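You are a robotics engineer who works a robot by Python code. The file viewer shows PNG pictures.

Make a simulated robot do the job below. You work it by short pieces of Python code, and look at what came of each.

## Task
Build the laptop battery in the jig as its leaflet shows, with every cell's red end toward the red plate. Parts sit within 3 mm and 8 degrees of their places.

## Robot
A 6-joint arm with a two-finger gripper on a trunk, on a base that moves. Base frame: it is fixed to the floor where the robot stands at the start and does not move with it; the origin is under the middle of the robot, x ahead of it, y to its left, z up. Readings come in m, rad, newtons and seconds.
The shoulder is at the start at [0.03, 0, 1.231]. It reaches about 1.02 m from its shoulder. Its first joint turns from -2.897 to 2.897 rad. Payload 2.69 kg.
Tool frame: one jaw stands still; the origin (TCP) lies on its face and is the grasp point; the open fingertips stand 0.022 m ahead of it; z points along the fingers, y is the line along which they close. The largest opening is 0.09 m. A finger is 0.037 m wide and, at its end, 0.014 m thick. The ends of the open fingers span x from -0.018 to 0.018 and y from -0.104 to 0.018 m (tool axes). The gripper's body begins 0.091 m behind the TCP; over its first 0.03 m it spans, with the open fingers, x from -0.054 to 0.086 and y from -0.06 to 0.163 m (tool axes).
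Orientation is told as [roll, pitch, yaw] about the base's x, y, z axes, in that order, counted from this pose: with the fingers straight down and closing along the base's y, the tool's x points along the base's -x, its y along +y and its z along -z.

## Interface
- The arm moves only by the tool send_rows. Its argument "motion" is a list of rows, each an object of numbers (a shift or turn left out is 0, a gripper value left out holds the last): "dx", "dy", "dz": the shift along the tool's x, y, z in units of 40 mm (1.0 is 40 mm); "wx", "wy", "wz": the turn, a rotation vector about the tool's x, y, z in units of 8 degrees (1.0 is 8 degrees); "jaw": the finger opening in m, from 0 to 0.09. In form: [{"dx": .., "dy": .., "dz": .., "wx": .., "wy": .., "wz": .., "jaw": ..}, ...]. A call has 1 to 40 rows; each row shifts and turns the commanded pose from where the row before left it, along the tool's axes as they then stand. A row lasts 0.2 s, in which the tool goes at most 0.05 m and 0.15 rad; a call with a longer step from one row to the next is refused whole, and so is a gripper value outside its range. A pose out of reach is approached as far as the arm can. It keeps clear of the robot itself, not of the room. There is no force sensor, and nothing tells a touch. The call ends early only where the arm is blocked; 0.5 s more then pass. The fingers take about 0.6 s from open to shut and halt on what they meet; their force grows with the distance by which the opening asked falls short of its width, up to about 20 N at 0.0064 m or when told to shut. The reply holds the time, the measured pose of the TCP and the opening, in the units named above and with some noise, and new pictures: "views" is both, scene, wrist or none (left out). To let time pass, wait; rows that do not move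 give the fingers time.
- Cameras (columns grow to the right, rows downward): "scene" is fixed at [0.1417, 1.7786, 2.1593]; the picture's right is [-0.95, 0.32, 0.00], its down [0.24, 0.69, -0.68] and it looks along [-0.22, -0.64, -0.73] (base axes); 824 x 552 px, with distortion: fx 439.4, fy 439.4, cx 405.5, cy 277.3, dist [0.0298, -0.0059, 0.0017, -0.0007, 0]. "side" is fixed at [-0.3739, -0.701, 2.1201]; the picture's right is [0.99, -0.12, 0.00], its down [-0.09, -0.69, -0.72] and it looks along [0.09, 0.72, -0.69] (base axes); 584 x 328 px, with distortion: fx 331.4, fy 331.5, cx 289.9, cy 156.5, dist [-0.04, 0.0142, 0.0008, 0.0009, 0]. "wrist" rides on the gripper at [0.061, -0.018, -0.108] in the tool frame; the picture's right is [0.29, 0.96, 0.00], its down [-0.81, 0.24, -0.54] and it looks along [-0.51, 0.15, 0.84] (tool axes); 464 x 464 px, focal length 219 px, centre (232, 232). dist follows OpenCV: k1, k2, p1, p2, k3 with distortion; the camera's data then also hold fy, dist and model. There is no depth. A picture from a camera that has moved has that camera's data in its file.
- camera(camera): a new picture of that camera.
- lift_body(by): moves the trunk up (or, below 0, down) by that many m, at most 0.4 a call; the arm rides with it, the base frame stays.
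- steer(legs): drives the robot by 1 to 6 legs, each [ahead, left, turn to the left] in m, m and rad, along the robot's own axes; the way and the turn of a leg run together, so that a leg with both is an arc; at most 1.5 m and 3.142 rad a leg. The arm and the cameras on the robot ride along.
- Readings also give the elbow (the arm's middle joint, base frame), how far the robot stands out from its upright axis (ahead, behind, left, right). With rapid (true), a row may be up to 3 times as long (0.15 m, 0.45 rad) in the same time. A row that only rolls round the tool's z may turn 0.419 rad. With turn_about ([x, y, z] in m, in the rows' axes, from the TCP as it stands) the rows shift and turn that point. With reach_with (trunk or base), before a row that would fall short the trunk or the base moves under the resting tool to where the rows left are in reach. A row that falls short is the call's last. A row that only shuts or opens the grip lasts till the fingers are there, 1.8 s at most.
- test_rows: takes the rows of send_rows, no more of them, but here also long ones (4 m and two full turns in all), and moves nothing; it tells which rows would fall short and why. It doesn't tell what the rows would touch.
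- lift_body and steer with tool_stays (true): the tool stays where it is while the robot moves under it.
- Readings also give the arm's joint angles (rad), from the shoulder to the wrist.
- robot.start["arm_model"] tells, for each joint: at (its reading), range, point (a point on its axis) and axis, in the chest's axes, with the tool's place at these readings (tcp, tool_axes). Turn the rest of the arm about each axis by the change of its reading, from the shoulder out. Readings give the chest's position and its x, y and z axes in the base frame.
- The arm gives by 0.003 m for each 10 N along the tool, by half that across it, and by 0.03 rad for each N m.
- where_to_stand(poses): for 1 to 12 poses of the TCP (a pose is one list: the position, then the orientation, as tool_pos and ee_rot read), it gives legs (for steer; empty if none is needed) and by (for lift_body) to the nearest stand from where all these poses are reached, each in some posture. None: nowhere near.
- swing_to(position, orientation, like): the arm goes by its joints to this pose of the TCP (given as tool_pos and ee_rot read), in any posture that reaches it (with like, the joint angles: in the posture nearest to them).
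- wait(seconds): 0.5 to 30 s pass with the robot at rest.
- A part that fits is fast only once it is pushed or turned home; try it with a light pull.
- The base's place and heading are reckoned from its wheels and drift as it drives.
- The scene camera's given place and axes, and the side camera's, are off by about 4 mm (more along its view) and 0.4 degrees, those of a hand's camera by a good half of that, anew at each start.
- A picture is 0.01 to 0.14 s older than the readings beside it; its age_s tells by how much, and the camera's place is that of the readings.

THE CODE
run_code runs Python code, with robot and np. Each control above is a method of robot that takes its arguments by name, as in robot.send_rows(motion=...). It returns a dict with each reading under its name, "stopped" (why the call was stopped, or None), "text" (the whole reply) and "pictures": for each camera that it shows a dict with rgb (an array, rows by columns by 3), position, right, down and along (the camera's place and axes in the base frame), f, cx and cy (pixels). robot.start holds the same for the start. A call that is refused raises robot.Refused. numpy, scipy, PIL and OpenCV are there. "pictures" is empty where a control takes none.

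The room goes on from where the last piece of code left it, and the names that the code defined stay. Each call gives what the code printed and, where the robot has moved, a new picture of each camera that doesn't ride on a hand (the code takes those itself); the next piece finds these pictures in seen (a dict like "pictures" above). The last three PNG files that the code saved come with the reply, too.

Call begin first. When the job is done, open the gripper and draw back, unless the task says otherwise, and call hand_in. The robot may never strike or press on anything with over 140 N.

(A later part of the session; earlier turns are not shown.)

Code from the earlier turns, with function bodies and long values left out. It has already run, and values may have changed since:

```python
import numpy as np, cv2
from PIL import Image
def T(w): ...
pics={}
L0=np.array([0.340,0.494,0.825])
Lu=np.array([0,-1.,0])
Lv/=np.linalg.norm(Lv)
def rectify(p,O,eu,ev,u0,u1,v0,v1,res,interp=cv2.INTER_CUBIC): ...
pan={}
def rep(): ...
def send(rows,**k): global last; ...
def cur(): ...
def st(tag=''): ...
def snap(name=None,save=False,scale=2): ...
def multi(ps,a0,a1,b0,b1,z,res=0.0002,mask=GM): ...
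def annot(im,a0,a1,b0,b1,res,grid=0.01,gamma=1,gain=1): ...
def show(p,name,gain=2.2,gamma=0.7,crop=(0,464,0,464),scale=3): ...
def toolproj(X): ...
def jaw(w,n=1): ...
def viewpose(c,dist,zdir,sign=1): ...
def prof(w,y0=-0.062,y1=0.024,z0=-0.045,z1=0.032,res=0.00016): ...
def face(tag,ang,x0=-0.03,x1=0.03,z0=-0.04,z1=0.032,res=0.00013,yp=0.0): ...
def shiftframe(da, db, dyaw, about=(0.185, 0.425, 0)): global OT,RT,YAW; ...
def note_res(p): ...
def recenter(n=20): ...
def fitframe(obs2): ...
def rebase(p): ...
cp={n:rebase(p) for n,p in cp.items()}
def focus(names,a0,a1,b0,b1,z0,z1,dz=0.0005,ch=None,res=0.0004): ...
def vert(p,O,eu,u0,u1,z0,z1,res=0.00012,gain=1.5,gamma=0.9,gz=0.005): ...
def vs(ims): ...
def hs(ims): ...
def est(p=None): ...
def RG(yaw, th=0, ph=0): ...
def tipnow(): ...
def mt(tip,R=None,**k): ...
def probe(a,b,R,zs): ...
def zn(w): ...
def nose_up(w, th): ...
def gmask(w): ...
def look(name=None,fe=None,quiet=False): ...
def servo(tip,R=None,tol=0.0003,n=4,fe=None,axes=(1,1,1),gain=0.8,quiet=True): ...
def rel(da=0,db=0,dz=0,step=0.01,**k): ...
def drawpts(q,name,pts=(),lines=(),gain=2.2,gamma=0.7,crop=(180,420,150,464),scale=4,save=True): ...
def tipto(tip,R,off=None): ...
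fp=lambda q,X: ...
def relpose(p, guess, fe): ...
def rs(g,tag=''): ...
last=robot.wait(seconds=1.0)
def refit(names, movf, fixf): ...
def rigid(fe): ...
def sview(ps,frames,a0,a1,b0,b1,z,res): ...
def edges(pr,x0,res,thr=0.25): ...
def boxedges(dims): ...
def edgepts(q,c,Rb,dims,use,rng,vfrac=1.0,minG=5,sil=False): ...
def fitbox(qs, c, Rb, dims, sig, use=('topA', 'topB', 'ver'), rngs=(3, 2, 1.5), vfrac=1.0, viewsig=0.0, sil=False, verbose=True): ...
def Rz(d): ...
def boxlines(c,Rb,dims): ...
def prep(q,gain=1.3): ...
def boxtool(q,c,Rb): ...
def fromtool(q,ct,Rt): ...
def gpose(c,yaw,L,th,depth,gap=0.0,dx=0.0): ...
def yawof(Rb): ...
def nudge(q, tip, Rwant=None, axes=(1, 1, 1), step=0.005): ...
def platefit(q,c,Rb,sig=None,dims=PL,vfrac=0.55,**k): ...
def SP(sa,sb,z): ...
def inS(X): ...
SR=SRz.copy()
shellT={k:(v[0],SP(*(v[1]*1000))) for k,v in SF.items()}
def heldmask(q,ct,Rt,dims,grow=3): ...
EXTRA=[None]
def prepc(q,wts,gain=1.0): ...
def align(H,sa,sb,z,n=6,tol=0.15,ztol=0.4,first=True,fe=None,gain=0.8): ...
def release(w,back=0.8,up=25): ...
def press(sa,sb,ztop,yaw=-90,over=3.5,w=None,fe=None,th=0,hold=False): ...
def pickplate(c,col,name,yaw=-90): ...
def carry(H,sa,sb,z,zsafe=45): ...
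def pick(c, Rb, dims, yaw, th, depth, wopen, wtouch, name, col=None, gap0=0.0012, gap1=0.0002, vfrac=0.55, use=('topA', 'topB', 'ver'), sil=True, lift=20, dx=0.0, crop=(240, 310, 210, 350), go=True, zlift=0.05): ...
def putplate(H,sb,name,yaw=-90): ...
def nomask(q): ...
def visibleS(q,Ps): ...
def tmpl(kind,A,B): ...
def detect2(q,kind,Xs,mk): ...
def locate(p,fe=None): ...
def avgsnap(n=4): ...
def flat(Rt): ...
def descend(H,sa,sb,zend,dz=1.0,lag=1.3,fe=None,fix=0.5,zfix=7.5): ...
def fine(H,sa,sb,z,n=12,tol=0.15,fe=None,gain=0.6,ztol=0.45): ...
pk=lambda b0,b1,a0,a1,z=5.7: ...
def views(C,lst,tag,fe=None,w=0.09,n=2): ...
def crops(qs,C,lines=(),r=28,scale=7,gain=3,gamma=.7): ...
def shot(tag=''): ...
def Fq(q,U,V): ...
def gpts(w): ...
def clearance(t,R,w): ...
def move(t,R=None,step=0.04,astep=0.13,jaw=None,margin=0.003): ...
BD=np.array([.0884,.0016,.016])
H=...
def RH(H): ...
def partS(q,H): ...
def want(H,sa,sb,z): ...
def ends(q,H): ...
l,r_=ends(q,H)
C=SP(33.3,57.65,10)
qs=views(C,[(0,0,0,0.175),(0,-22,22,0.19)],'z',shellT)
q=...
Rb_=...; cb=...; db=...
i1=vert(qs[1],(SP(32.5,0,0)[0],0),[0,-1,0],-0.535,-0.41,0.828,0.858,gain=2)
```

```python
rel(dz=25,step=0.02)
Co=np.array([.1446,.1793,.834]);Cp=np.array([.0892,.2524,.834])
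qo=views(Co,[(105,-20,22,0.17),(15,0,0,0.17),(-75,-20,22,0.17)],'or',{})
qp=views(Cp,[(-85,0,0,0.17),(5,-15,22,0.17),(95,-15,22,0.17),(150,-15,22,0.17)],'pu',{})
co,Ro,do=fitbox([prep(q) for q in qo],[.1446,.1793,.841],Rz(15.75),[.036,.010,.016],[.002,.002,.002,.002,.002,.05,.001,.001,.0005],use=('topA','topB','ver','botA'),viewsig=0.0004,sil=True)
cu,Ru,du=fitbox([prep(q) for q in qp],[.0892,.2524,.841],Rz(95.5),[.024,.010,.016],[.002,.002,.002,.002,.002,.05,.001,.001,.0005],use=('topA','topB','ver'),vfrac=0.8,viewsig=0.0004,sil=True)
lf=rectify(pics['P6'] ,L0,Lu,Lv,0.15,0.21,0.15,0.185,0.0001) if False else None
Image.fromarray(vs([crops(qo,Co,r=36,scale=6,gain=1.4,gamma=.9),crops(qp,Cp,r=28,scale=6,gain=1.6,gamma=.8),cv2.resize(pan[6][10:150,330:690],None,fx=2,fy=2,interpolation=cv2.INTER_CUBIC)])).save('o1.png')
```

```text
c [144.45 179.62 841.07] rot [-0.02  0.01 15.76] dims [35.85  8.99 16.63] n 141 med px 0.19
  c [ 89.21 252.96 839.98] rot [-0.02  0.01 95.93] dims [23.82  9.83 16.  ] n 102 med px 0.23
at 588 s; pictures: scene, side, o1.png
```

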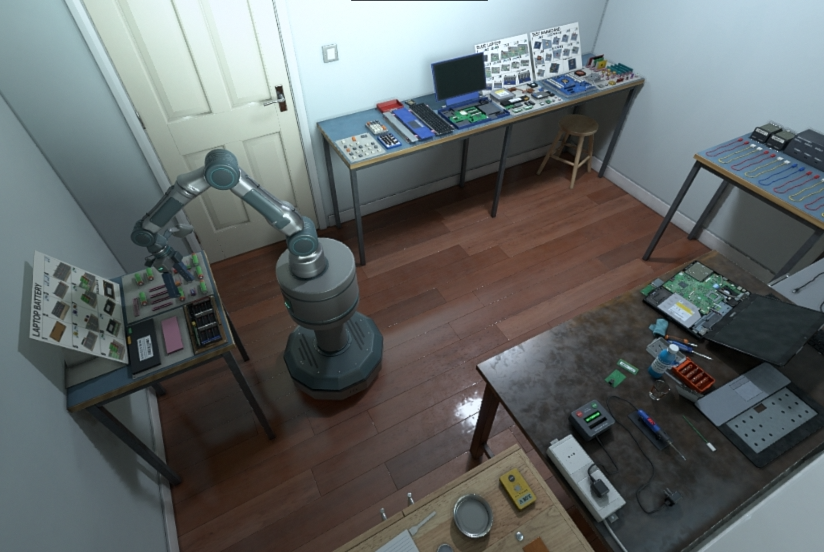

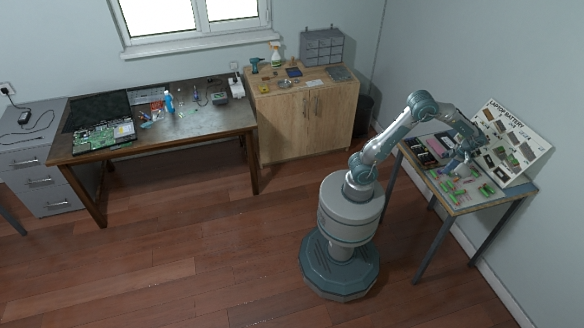

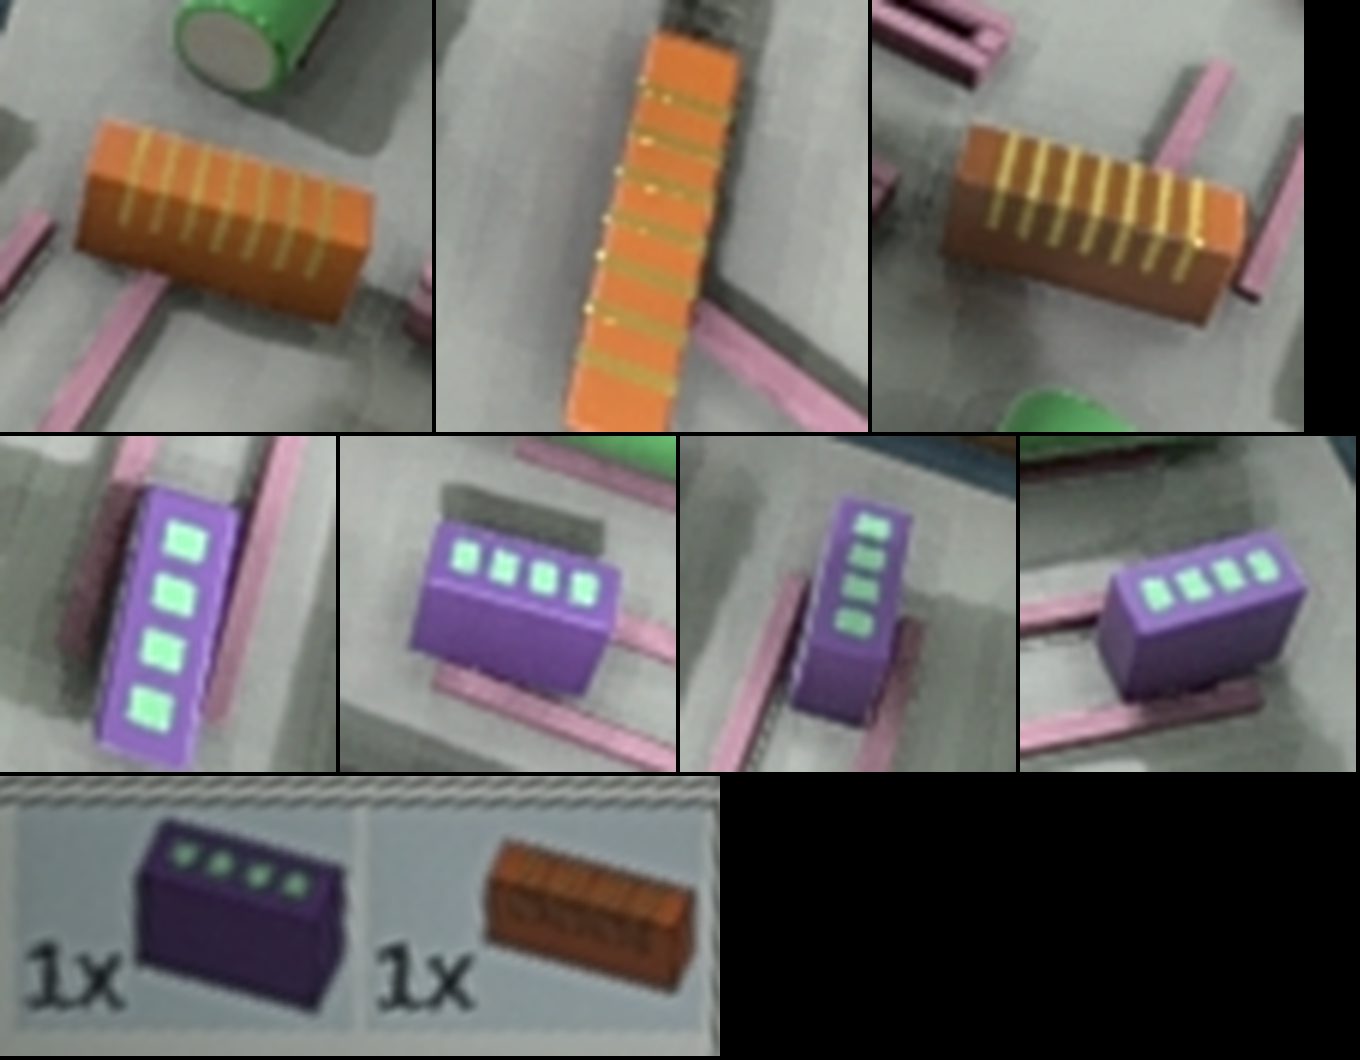

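```python
OD=np.array([.036,.0098,.0162])
move([0.13,0.22,0.92],RG(40));move([0.16,0.19,0.91],RG(-60,10))
H=pick(np.array([.1445,.1795,.841]),Rz(15.75),OD,-74.25,14,0.0038,0.040,0.0335,'o1',gap0=0.001,gap1=0.0002,vfrac=1.0,use=('topA','topB','ver','botA'),crop=(235,305,205,320))
H['yaw']=90;H['R']=flat(H['R'])
carry(H,33.35,-42.1,14)
q=align(H,33.35,-42.1,14,fe=shellT,n=2)
q=locate(avgsnap(4),shellT);q=nomask(prepc(q,[1,0,-1],1.5))
c2,R2,d2=fitbox([q],*fromtool(q,H['c'],H['R']),OD,[.001,.001,0,.005,.03,.002,0,0.0003,0],use=('topA','botA','ver'),sil=True,rngs=(2,1.5,1.2),vfrac=1)
print(inS(c2-R2[:,2]*OD[2]),partS(q,H))
drawpts(q,'o2',lines=boxlines(c2,R2,d2),gain=2,gamma=.8,crop=(235,305,205,320),scale=9);
```

```text
k tip [166.5 184.4 845.6] cmd [163.7 184.9 845. ] rot err [-0.2  -0.22  0.08] nf 0 w 0.0397
  c [145.52 178.99 841.  ] rot [ 0.    0.   16.14] dims [36.   9.8 16.2] n 46 med px 0.23
k tip [163.1 184.4 835.6] cmd [161.9 185.  836.8] rot err [-0.09  0.15  0.16] nf 0 w 0.0397
  c [144.04 179.35 841.  ] rot [ 0.    0.   15.65] dims [36.   9.8 16.2] n 46 med px 0.22
k tip [163.  184.5 835.8] cmd [161.2 185.1 836.8] rot err [-0.09  0.14  0.15] nf 0 w 0.0397
k tip [161.7 184.4 836.4] cmd [161.2 185.1 836.8] rot err [-0.2  -0.12  0.13] nf 0 w 0.0343
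tip z [835.6 835.8 836.6 836.4]
k tip [161.6 184.8 857.8] cmd [161.2 185.1 856.8] rot err [-0.29 -0.22  0.28] nf 0 w 0.0343
  c [143.4  179.16 862.7 ] rot [-0.11 -0.07 15.51] dims [36.   9.8 16.2] n 15 med px 0.18
in tool [ -0.2756 -17.2875  10.9049]
aligned [ 33.39 -42.09  14.11] rot [ 0.15 -0.48 -0.01] nf 12 rms 0.12 tries 1
  c [112.22 382.78 862.26] rot [ 0.59 -0.83 89.61] dims [36.    9.98 16.2 ] n 50 med px 0.25
[ 33.3677 -41.1434  14.1023] (array([ 33.3891, -42.0972,  14.1003]), array([ 0.1526, -0.4768, -0.0138]))
at 606 s; pictures: scene, side, o1.png, o2.png
```

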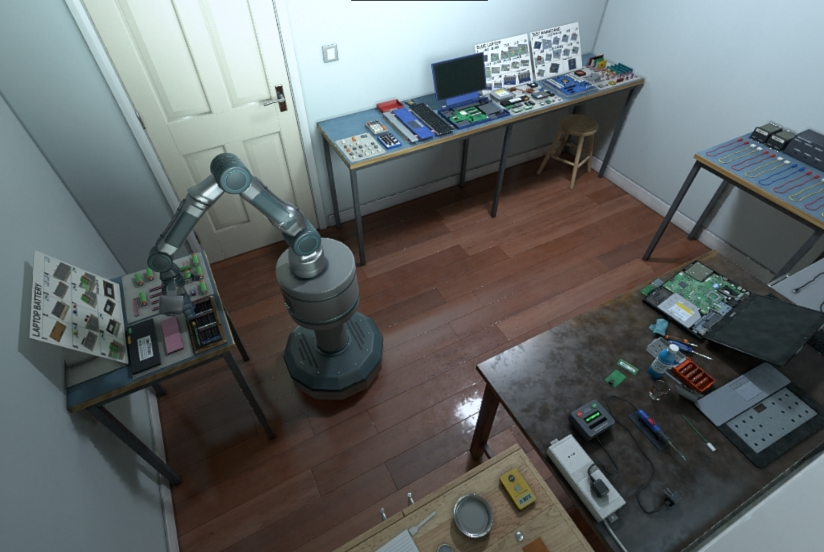

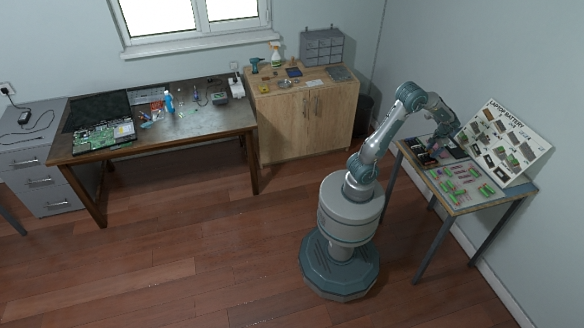

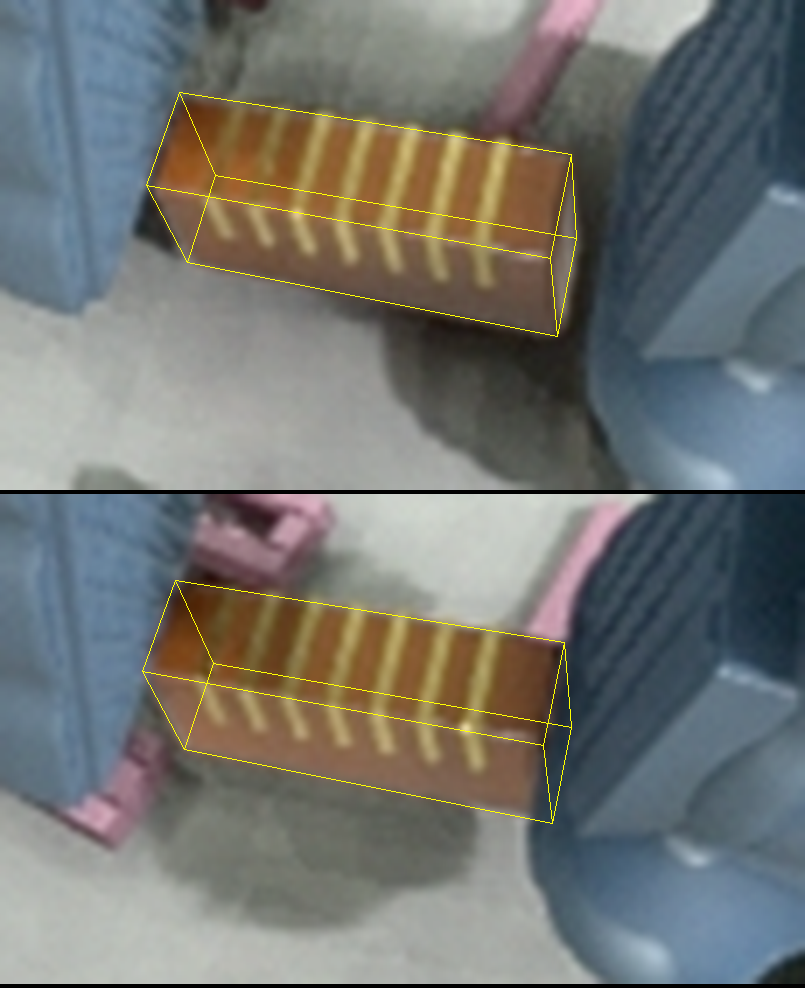

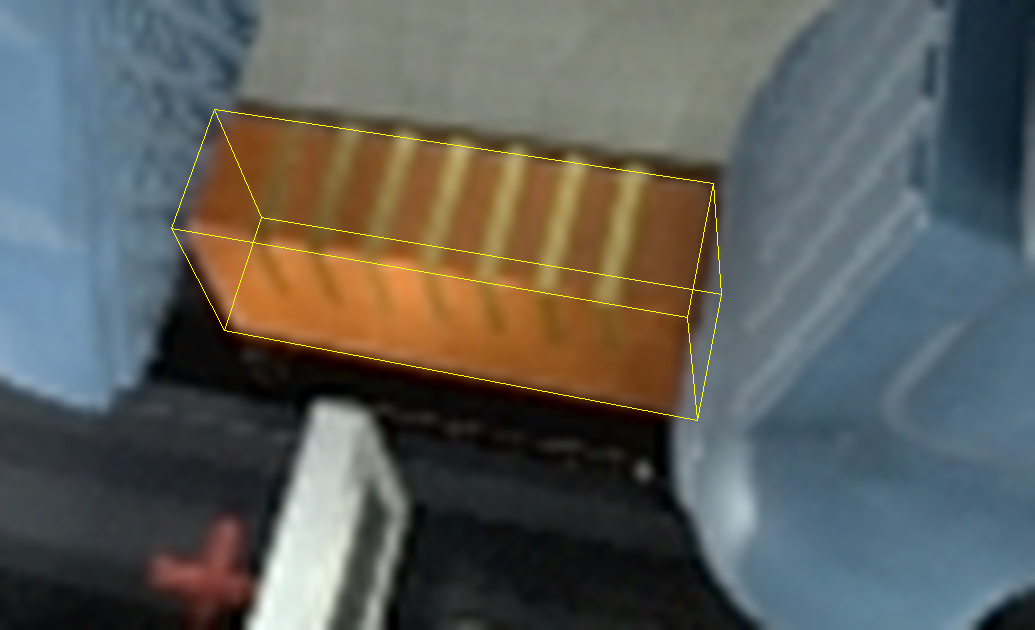

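```python
c2,R2=fromtool(q,H['c'],H['R']);H['c'],_=boxtool(q,c2+SR@[0,0.00045,0],R2)
q=align(H,33.35,-42.15,7.4,fe=shellT,n=6,tol=0.2,gain=0.6)
q,ok=descend(H,33.35,-42.15,3.4,dz=0.8,fe=shellT,zfix=5.9,lag=1.2)
drawpts(q,'o2',gain=2.5,gamma=.7,crop=(235,305,205,320),scale=8);
```

```text
aligned [ 33.17 -42.45   7.61] rot [ 0.09 -0.07  0.05] nf 14 rms 0.16 tries 6
  want z 6.8 [ 33.19 -42.42   7.54] rot [0.1 0.  0. ] nf 12 w 0.0343
  want z 6.0 [ 33.21 -42.43   7.27] rot [ 0.1  0.1 -0. ] nf 13 w 0.0343
  lagging
at 609 s; pictures: scene, side, o2.png
```

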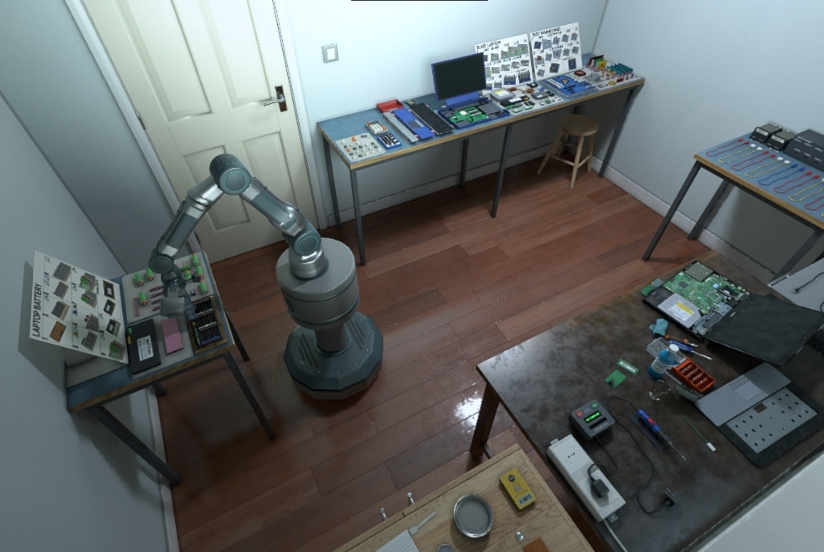

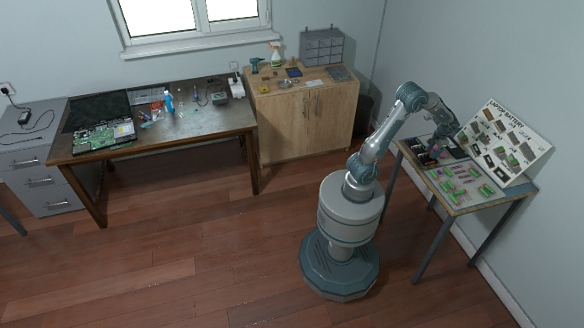

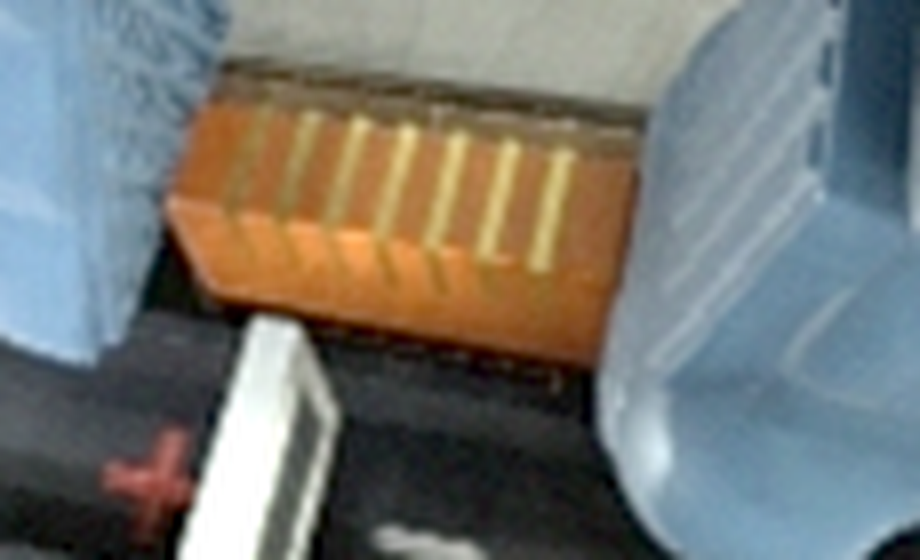

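```python
ref=cp['k']['rgb'].copy()
for i in range(2):
    rel(0.05,0.1,-0.8);q=look('k',fe=shellT,quiet=True);print(partS(q,H),inS(q['tip']).round(2),inS(tipnow()).round(2),last['width'])
    if partS(q,H)[0][2]>6.9: break
drawpts(q,'o2',gain=2.5,gamma=.7,crop=(235,305,205,320),scale=8);
```

```text
(array([ 33.2365, -42.4679,   7.0808]), array([ 0.0457,  0.262 , -0.0149])) [ 32.97 -23.83  18.24] [ 31.98 -23.03  15.05] 0.0343
at 610 s; pictures: scene, side, o2.png
```

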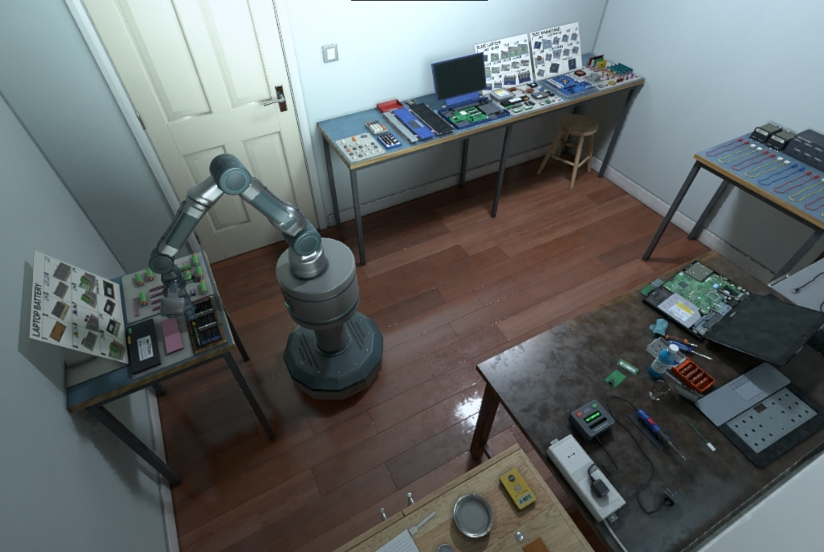

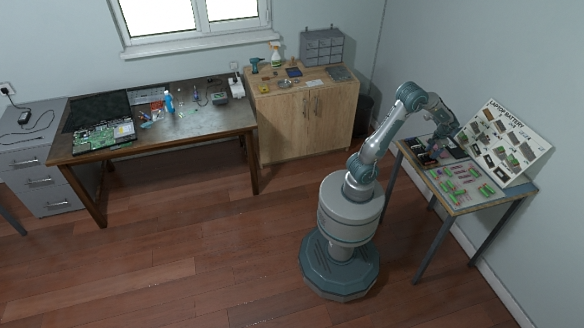

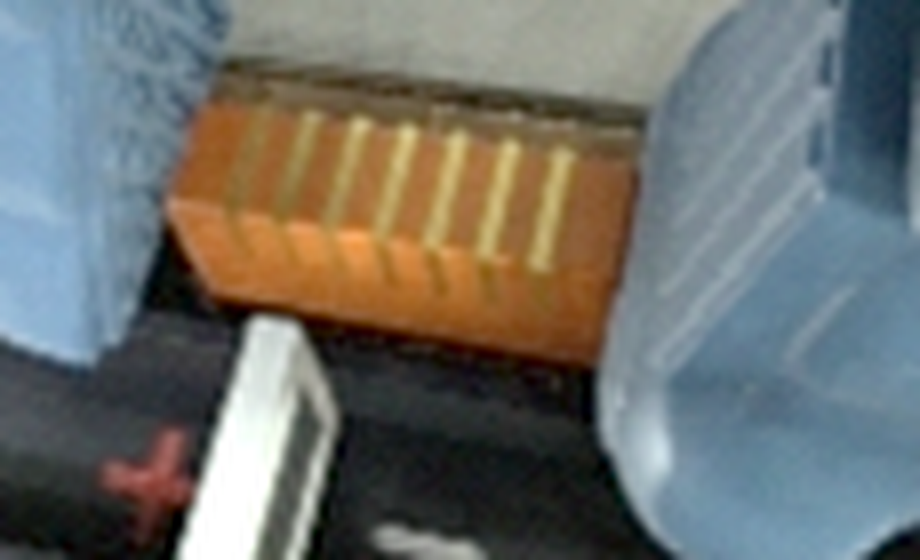

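```python
rel(0,0,3.2)
q=align(H,33.35,-41.7,8.4,fe=shellT,n=6,tol=0.2,gain=0.6,first=False)
q,ok=descend(H,33.35,-41.7,3.8,dz=0.8,fe=shellT,zfix=7.2,lag=1.4)
drawpts(q,'o2',gain=2.5,gamma=.7,crop=(235,305,205,320),scale=8);
```

```text
aligned [ 33.41 -41.84   8.43] rot [ 0.19 -0.13 -0.03] nf 12 rms 0.13 tries 5
  want z 7.6 [ 33.55 -41.36   7.67] rot [ 0.2  0.  -0.1] nf 13 w 0.0343
  want z 6.8 [ 33.3  -41.56   7.55] rot [ 0.2 -0.  -0.1] nf 12 w 0.0343
  want z 6.0 [ 33.3  -41.58   7.51] rot [ 0.2  0.  -0.1] nf 12 w 0.0343
  lagging
at 614 s; pictures: scene, side, o2.png
```

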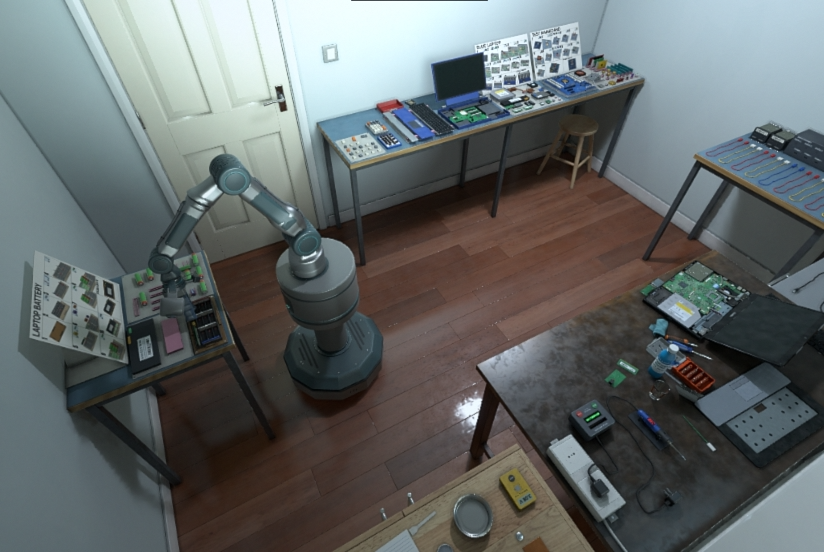

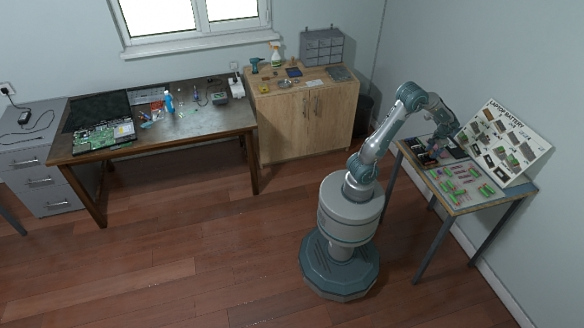

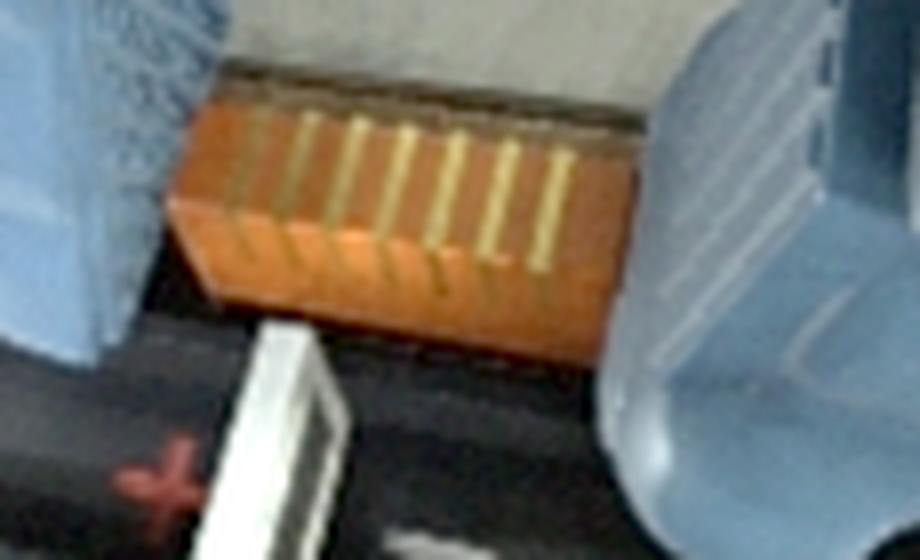

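```python
def lower_along_ray(H,q,dz):
    c,Rb=fromtool(q,H['c'],H['R']);bot=c-Rb[:,2]*H['d'][2];d=bot-T(q['position']);sh=d/-d[2]*dz/1000
    H['c'],_=boxtool(q,c+sh,Rb);print('shift',(sh@SR*1000).round(2))
lower_along_ray(H,q,1.3)
rel(0,0,2.6)
q=align(H,33.35,-42.2,7.2,fe=shellT,n=6,tol=0.2,gain=0.6,first=False)
q,ok=descend(H,33.35,-42.2,2.6,dz=0.8,fe=shellT,zfix=6.0,lag=1.4)
drawpts(q,'o2',gain=2.5,gamma=.7,crop=(235,305,205,320),scale=8);
```

```text
shift [ 0.58  0.32 -1.3 ]
aligned [ 33.1  -42.24   7.39] rot [ 0.26 -0.09 -0.07] nf 12 rms 0.14 tries 6
  want z 6.6 [ 32.95 -42.31   7.3 ] rot [ 0.3 -0.1 -0.1] nf 12 w 0.0343
  want z 5.8 [ 33.51 -42.28   6.47] rot [ 0.3 -0.1 -0.2] nf 12 w 0.0343
  want z 5.0 [ 33.67 -42.24   6.45] rot [ 0.2 -0.  -0.1] nf 12 w 0.0343
  lagging
at 617 s; pictures: scene, side, o2.png
```

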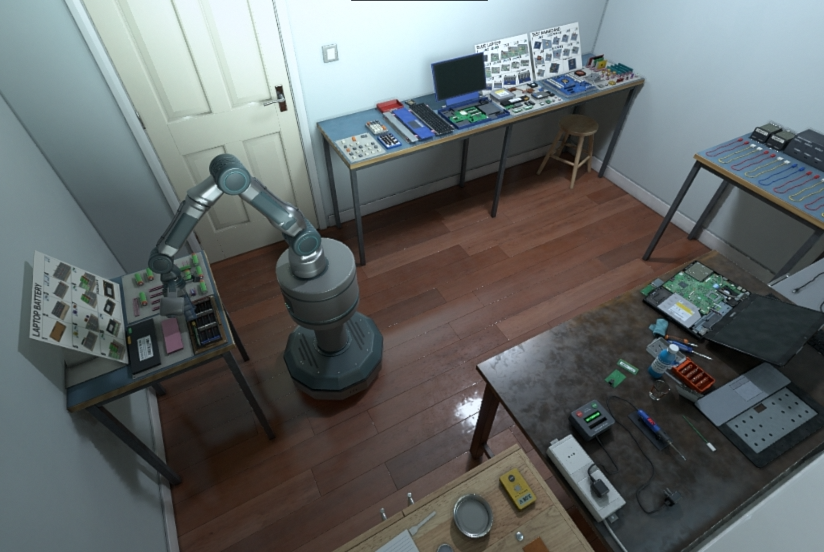

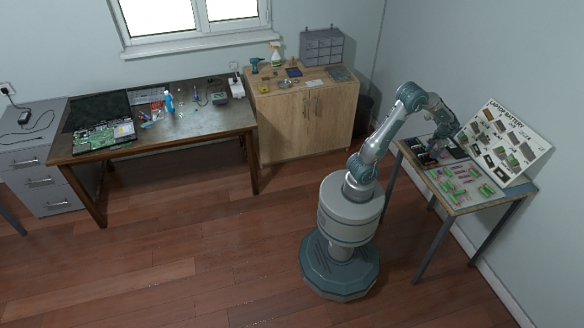

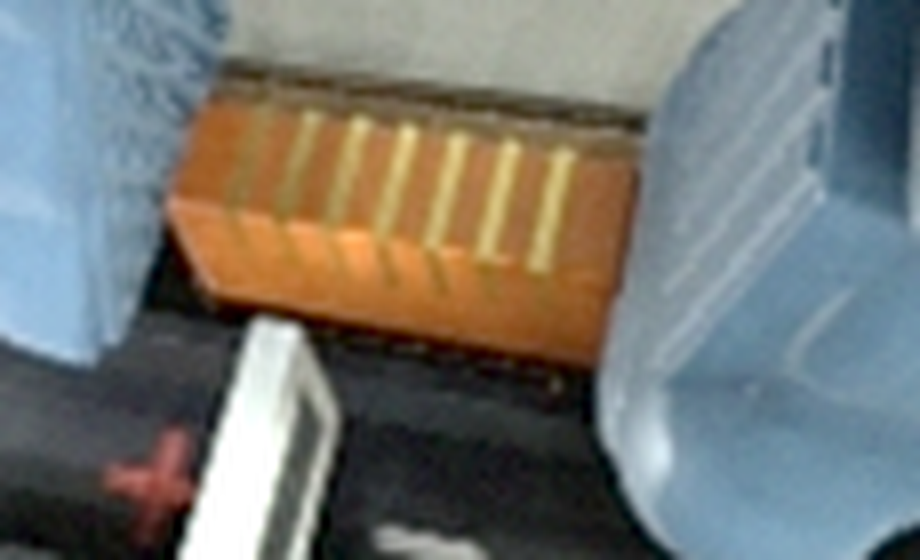

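```python
def slide(H,moves,zin=5.3,fe=None):
    for m_ in moves:
        rel(*m_);q=look('k',fe=fe,quiet=True);b,e=partS(q,H);print(m_,b.round(2),e.round(2),q['nf'])
        if b[2]<zin: return q,True
    return q,False
q,ok=slide(H,[(-0.35,0,-0.2),(-0.3,0,0),(-0.3,0,0),(-0.3,0,0),(-0.3,0,0)],zin=5.6,fe=shellT)
drawpts(q,'o2',gain=2.5,gamma=.7,crop=(235,305,205,320),scale=8);
```

```text
(-0.35, 0, -0.2) [ 33.63 -42.24   6.32] [ 0.05  0.02 -0.06] 12
(-0.3, 0, 0) [ 33.63 -42.24   6.28] [ 0.06  0.02 -0.07] 13
(-0.3, 0, 0) [ 33.55 -42.29   6.34] [0.01 0.1  0.11] 12
(-0.3, 0, 0) [ 33.54 -42.26   6.37] [0.04 0.09 0.12] 14
(-0.3, 0, 0) [ 33.54 -42.3    6.33] [0.02 0.1  0.13] 12
at 619 s; pictures: scene, side, o2.png
```

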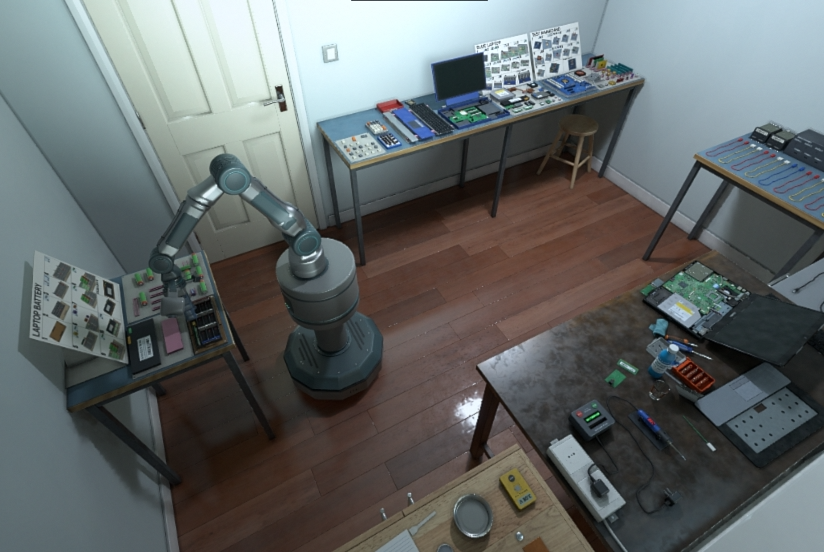

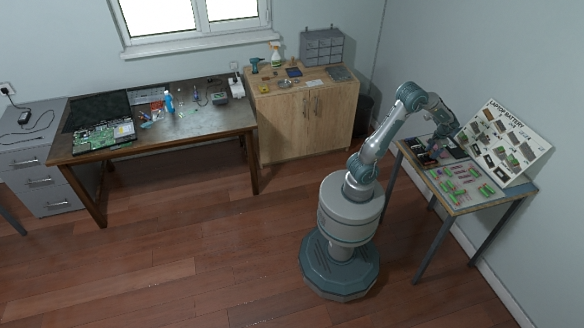

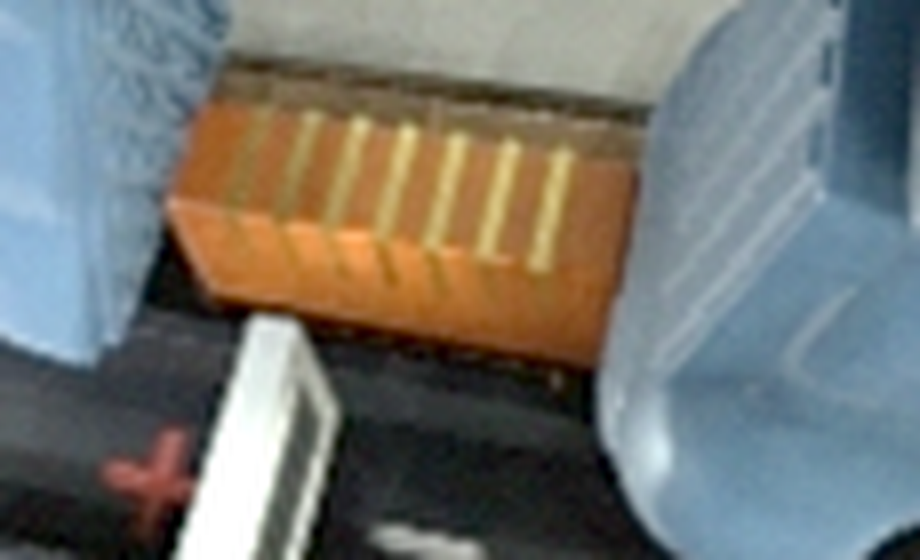

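```python
def peck(H,targets,zrim=6.35,fe=None,tol=0.2):
    for sa,sb in targets:
        q=look('k',fe=fe,quiet=True);b,e=partS(q,H)
        if b[2]<zrim+0.4:
            rel(0,0,2.0)
        for i in range(6):
            q=look('k',fe=fe,quiet=True);b,e=partS(q,H);d=np.array([sa,sb,zrim+0.8])-b
            if max(abs(d[0]),abs(d[1]))<tol and abs(d[2])<0.6: break
            rel(*(d*0.6)) if b[2]>zrim+0.15 else rel(0,0,0.8)
        drop=b[2]-zrim+1.5;rel(0.5*d[0],0.5*d[1],-drop);q=look('k',fe=fe,quiet=True);b,e=partS(q,H)
        if zrim-0.9<b[2]: rel(0,0,-0.6);q=look('k',fe=fe,quiet=True);b,e=partS(q,H)
        print('aim',sa,sb,'landed',b.round(2),e.round(2),q['nf'])
        if b[2]<zrim-0.9: return q,True
    return q,False
rel(0.6,0,0)
q,ok=peck(H,[(33.05,-42.25),(32.7,-42.25),(33.05,-42.6),(33.05,-41.9)],fe=shellT)
if ok: q,ok=descend(H,33.1,-42.25,2.4,dz=1.0,fe=shellT,zfix=9,lag=1.2)
drawpts(q,'o2',gain=2.5,gamma=.7,crop=(235,305,205,320),scale=8);
```

```text
aim 33.05 -42.25 landed [ 32.91 -42.46   6.07] [0.06 0.19 0.05] 12
aim 32.7 -42.25 landed [ 32.16 -42.73   6.36] [0.18 0.03 0.11] 13
aim 33.05 -42.6 landed [ 33.29 -42.89   6.11] [0.14 0.25 0.12] 12
aim 33.05 -41.9 landed [ 32.83 -42.37   6.29] [0.17 0.08 0.14] 12
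at 633 s; pictures: scene, side, o2.png
```

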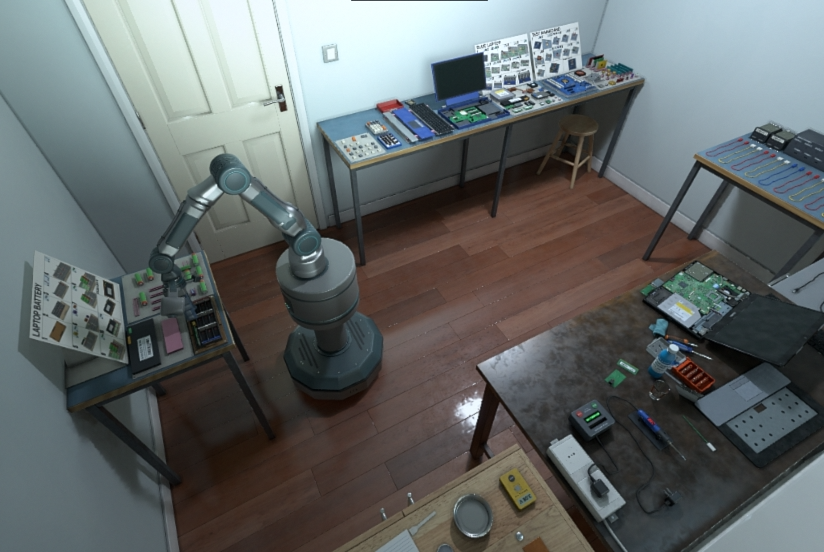

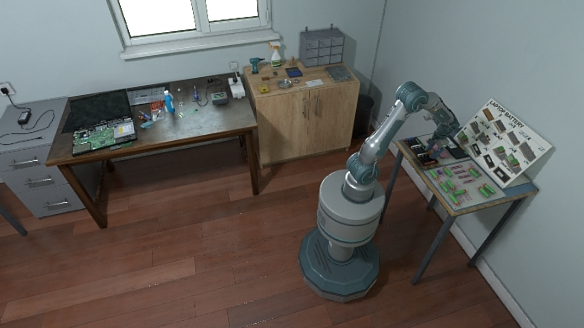

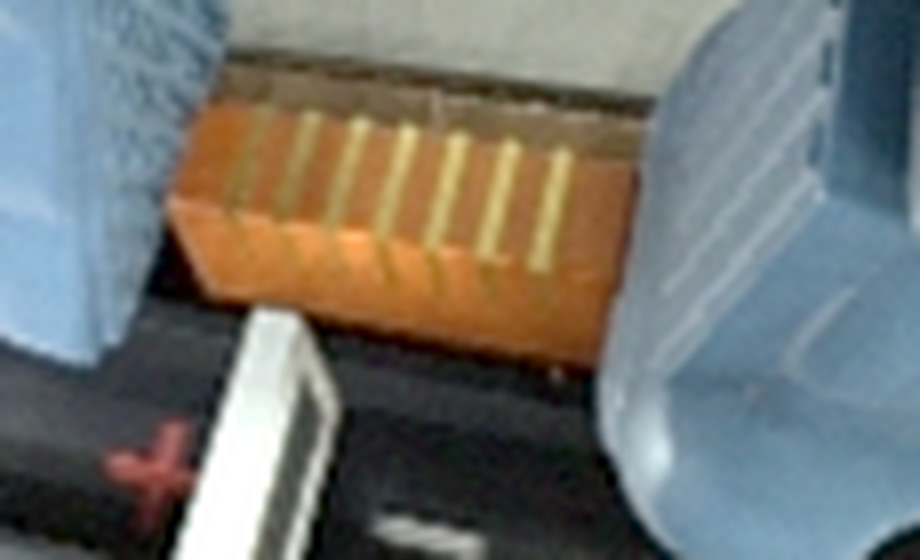

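```python
q,ok=peck(H,[(33.2,-41.5),(33.2,-41.2),(32.9,-41.4),(33.4,-41.6)],fe=shellT)
if ok: q,ok=descend(H,33.1,-42.25,2.4,dz=1.0,fe=shellT,zfix=9,lag=1.2)
q=locate(avgsnap(8),shellT)
i1=drawpts(q,'o2',gain=5,gamma=.7,crop=(245,305,205,305),scale=10,save=False)
i2=drawpts(q,'o2',lines=pk(-60.55,-23.95,28.25,38.55,6.2),gain=5,gamma=.7,crop=(245,305,205,305),scale=10,save=False)
Image.fromarray(vs([i1,i2])).save('o2.png')
```

```text
aim 33.2 -41.5 landed [ 33.27 -41.48   6.23] [0.07 0.1  0.19] 13
aim 33.2 -41.2 landed [ 33.13 -41.29   6.03] [0.06 0.28 0.11] 12
aim 32.9 -41.4 landed [ 32.54 -41.43   6.22] [0.06 0.15 0.19] 12
aim 33.4 -41.6 landed [ 33.72 -41.79   6.33] [0.1  0.2  0.09] 13
at 645 s; pictures: scene, side, o2.png
```

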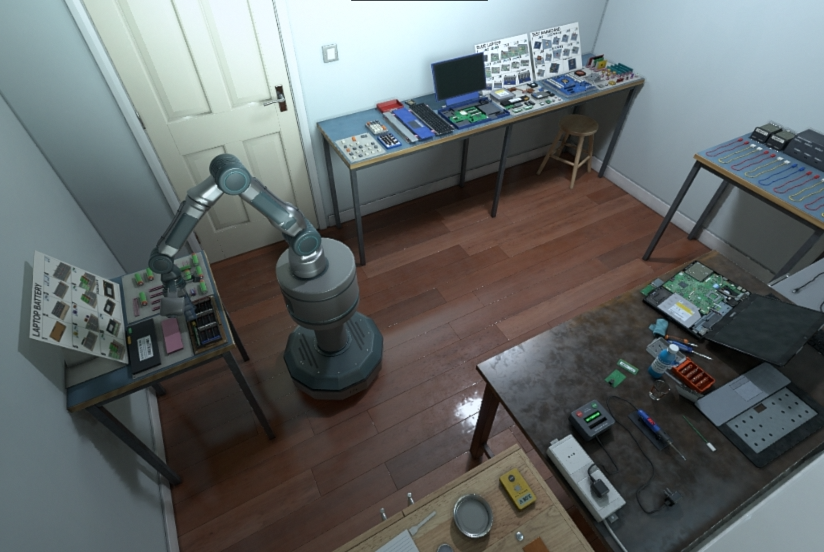

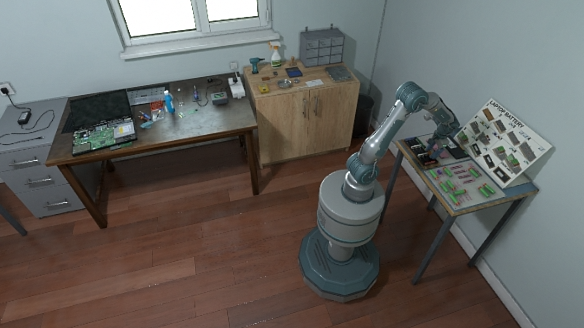

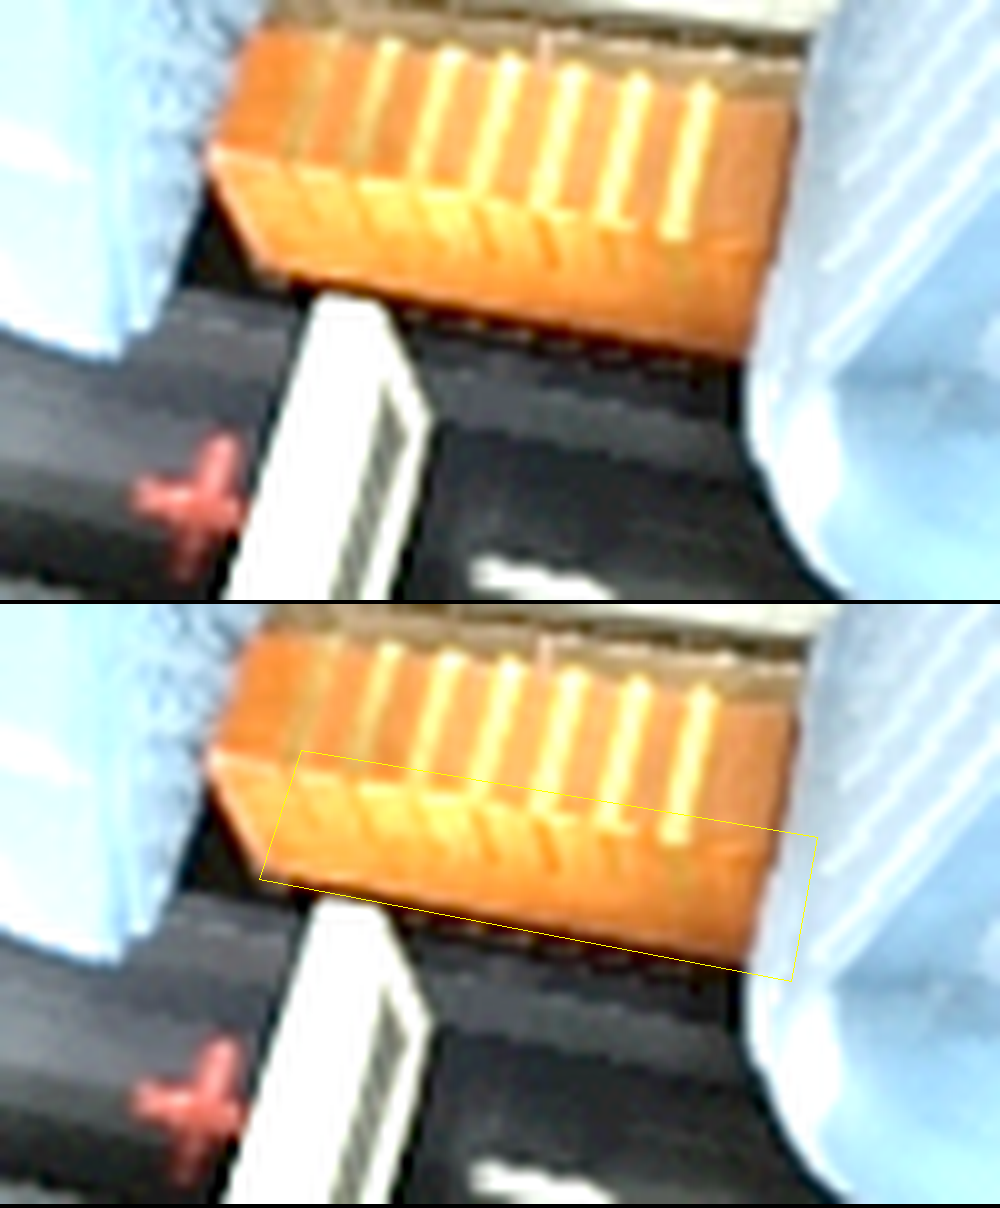

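```python
lower_along_ray(H,q,-1.3)
rel(0,0,2.5)
q=align(H,33.35,-42.7,8.6,fe=shellT,n=5,tol=0.2,gain=0.6,first=False)
for tl in(-2.5,-4,-5.5,-7):
    H['tilt']=tl;z=8.3+18*np.sin(np.radians(tl))
    tip,Rw=want(H,33.35,-42.7,z);nudge(q,tip,Rw)
    q=look('k',fe=shellT,quiet=True);b,e=partS(q,H)
    if tl==-4: q=align(H,33.35,-42.7,z,fe=shellT,n=4,tol=0.2,gain=0.6,first=False);b,e=partS(q,H)
    print(tl,'want',round(z,2),b.round(2),e.round(2),ends(q,H),q['nf'],last['width'])
    if b[2]-z>1.2 or abs(e[1])>0.6: print('lag');break
drawpts(q,'o2',gain=2.5,gamma=.7,crop=(235,305,205,320),scale=8);
```

```text
shift [-0.58 -0.32  1.3 ]
aligned [ 33.3  -42.75   8.82] rot [ 0.16 -0.14  0.12] nf 12 rms 0.12 tries 2
-2.5 want 7.51 [ 33.26 -42.18   7.48] [-0.14  0.05  0.11] (array([ 33.23, -24.2 ,   6.68]), array([ 33.3 , -60.16,   8.29])) 12 0.0343
aligned [ 33.25 -42.83   7.04] rot [ 0.15 -0.02  0.1 ] nf 12 rms 0.13 tries 3
-4 want 7.04 [ 33.25 -42.83   7.04] [ 0.15 -0.02  0.1 ] (array([ 33.22, -24.87,   5.79]), array([ 33.28, -60.78,   8.29])) 12 0.0343
-5.5 want 6.57 [ 33.2  -41.87   7.38] [-0.23 -0.16 -0.46] (array([ 33.34, -23.95,   5.71]), array([ 33.05, -59.8 ,   9.06])) 12 0.0343
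-7 want 6.11 [ 33.68 -42.88   5.64] [0.07 0.   0.04] (array([ 33.67, -25.02,   3.44]), array([ 33.7 , -60.75,   7.83])) 12 0.0343
at 649 s; pictures: scene, side, o2.png
```

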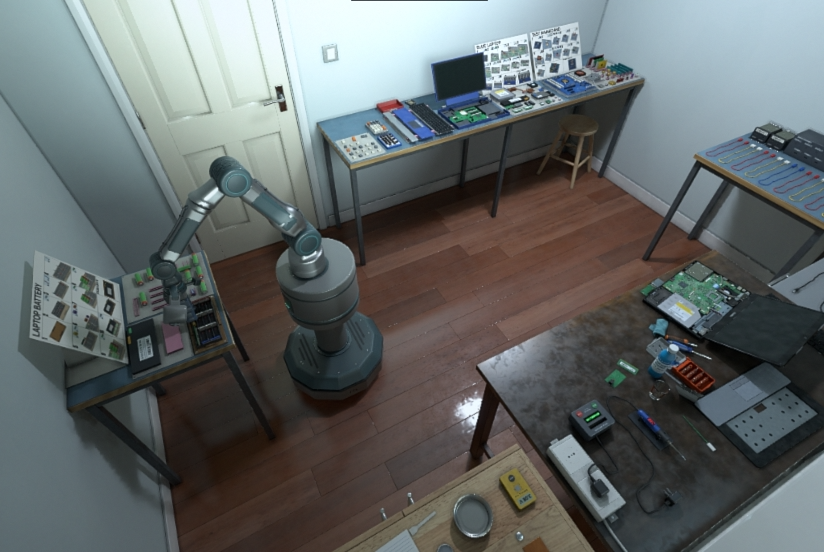

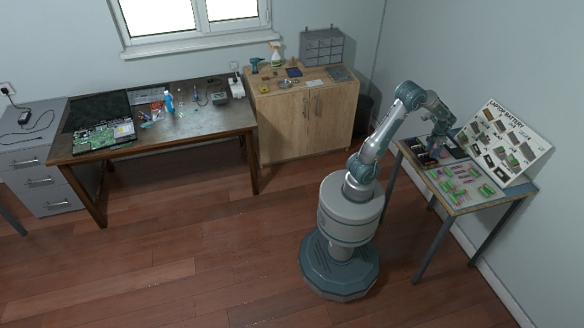

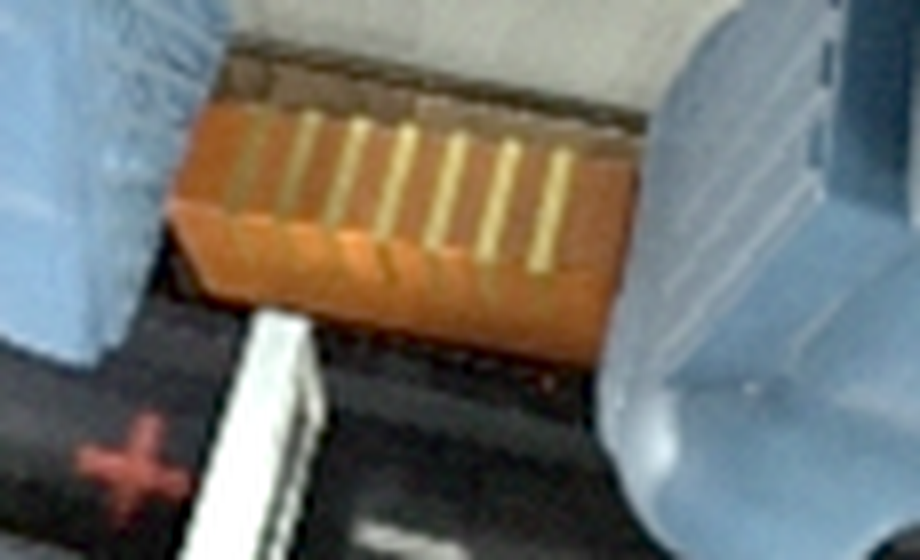

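```python
for i in range(4):
    l,r_=ends(q,H);print(l,r_)
    if l[1]>-24.45 and abs(l[0]-33.35)<0.3: break
    rel(0.6*(33.35-l[0]),0.7*(-24.2-l[1]),0.3*(8.1-r_[2]));q=look('k',fe=shellT,quiet=True)
jaw(0.038,2);EXTRA[0]=None;q=look('k',fe=shellT,quiet=True)
i1=drawpts(q,'o2',lines=boxlines(SP(33.35,-42.25,16.6),SR@Rz(90),OD)[:2],gain=2.5,gamma=.7,crop=(235,305,205,320),scale=6,save=False)
rel(0,0.5,0);rel(dz=25,step=0.005)
C=SP(33.3,-42.25,10)
qs=views(C,[(0,0,0,0.175),(0,-22,22,0.18)],'z',shellT)
for q in qs: prep(q)
cb,Rb_,db=fitbox(qs,SP(33.35,-42.25,16.6),SR@Rz(90),OD,[.002,.002,.003,.0,.1,.02,0,0,0],use=('topA','topB','ver'),sil=True,vfrac=0.4,rngs=(4,2,1.5));print('top',inS(cb))
Image.fromarray(vs([i1,crops(qs,C,boxlines(cb,Rb_,db)[:2],r=45,scale=6,gain=2.2)])).save('o1.png')
```

```text
[ 33.67 -25.02   3.44] [ 33.7  -60.75   7.83]
[ 33.09 -25.15   3.34] [ 33.15 -60.88   7.78]
[ 33.11 -23.68   3.93] [ 33.18 -59.41   8.36]
  c [112.23 382.03 849.03] rot [-0.    0.32 89.47] dims [36.   9.8 16.2] n 76 med px 0.36
top [ 33.5413 -42.1347  17.0713]
at 655 s; pictures: scene, side, o1.png
```

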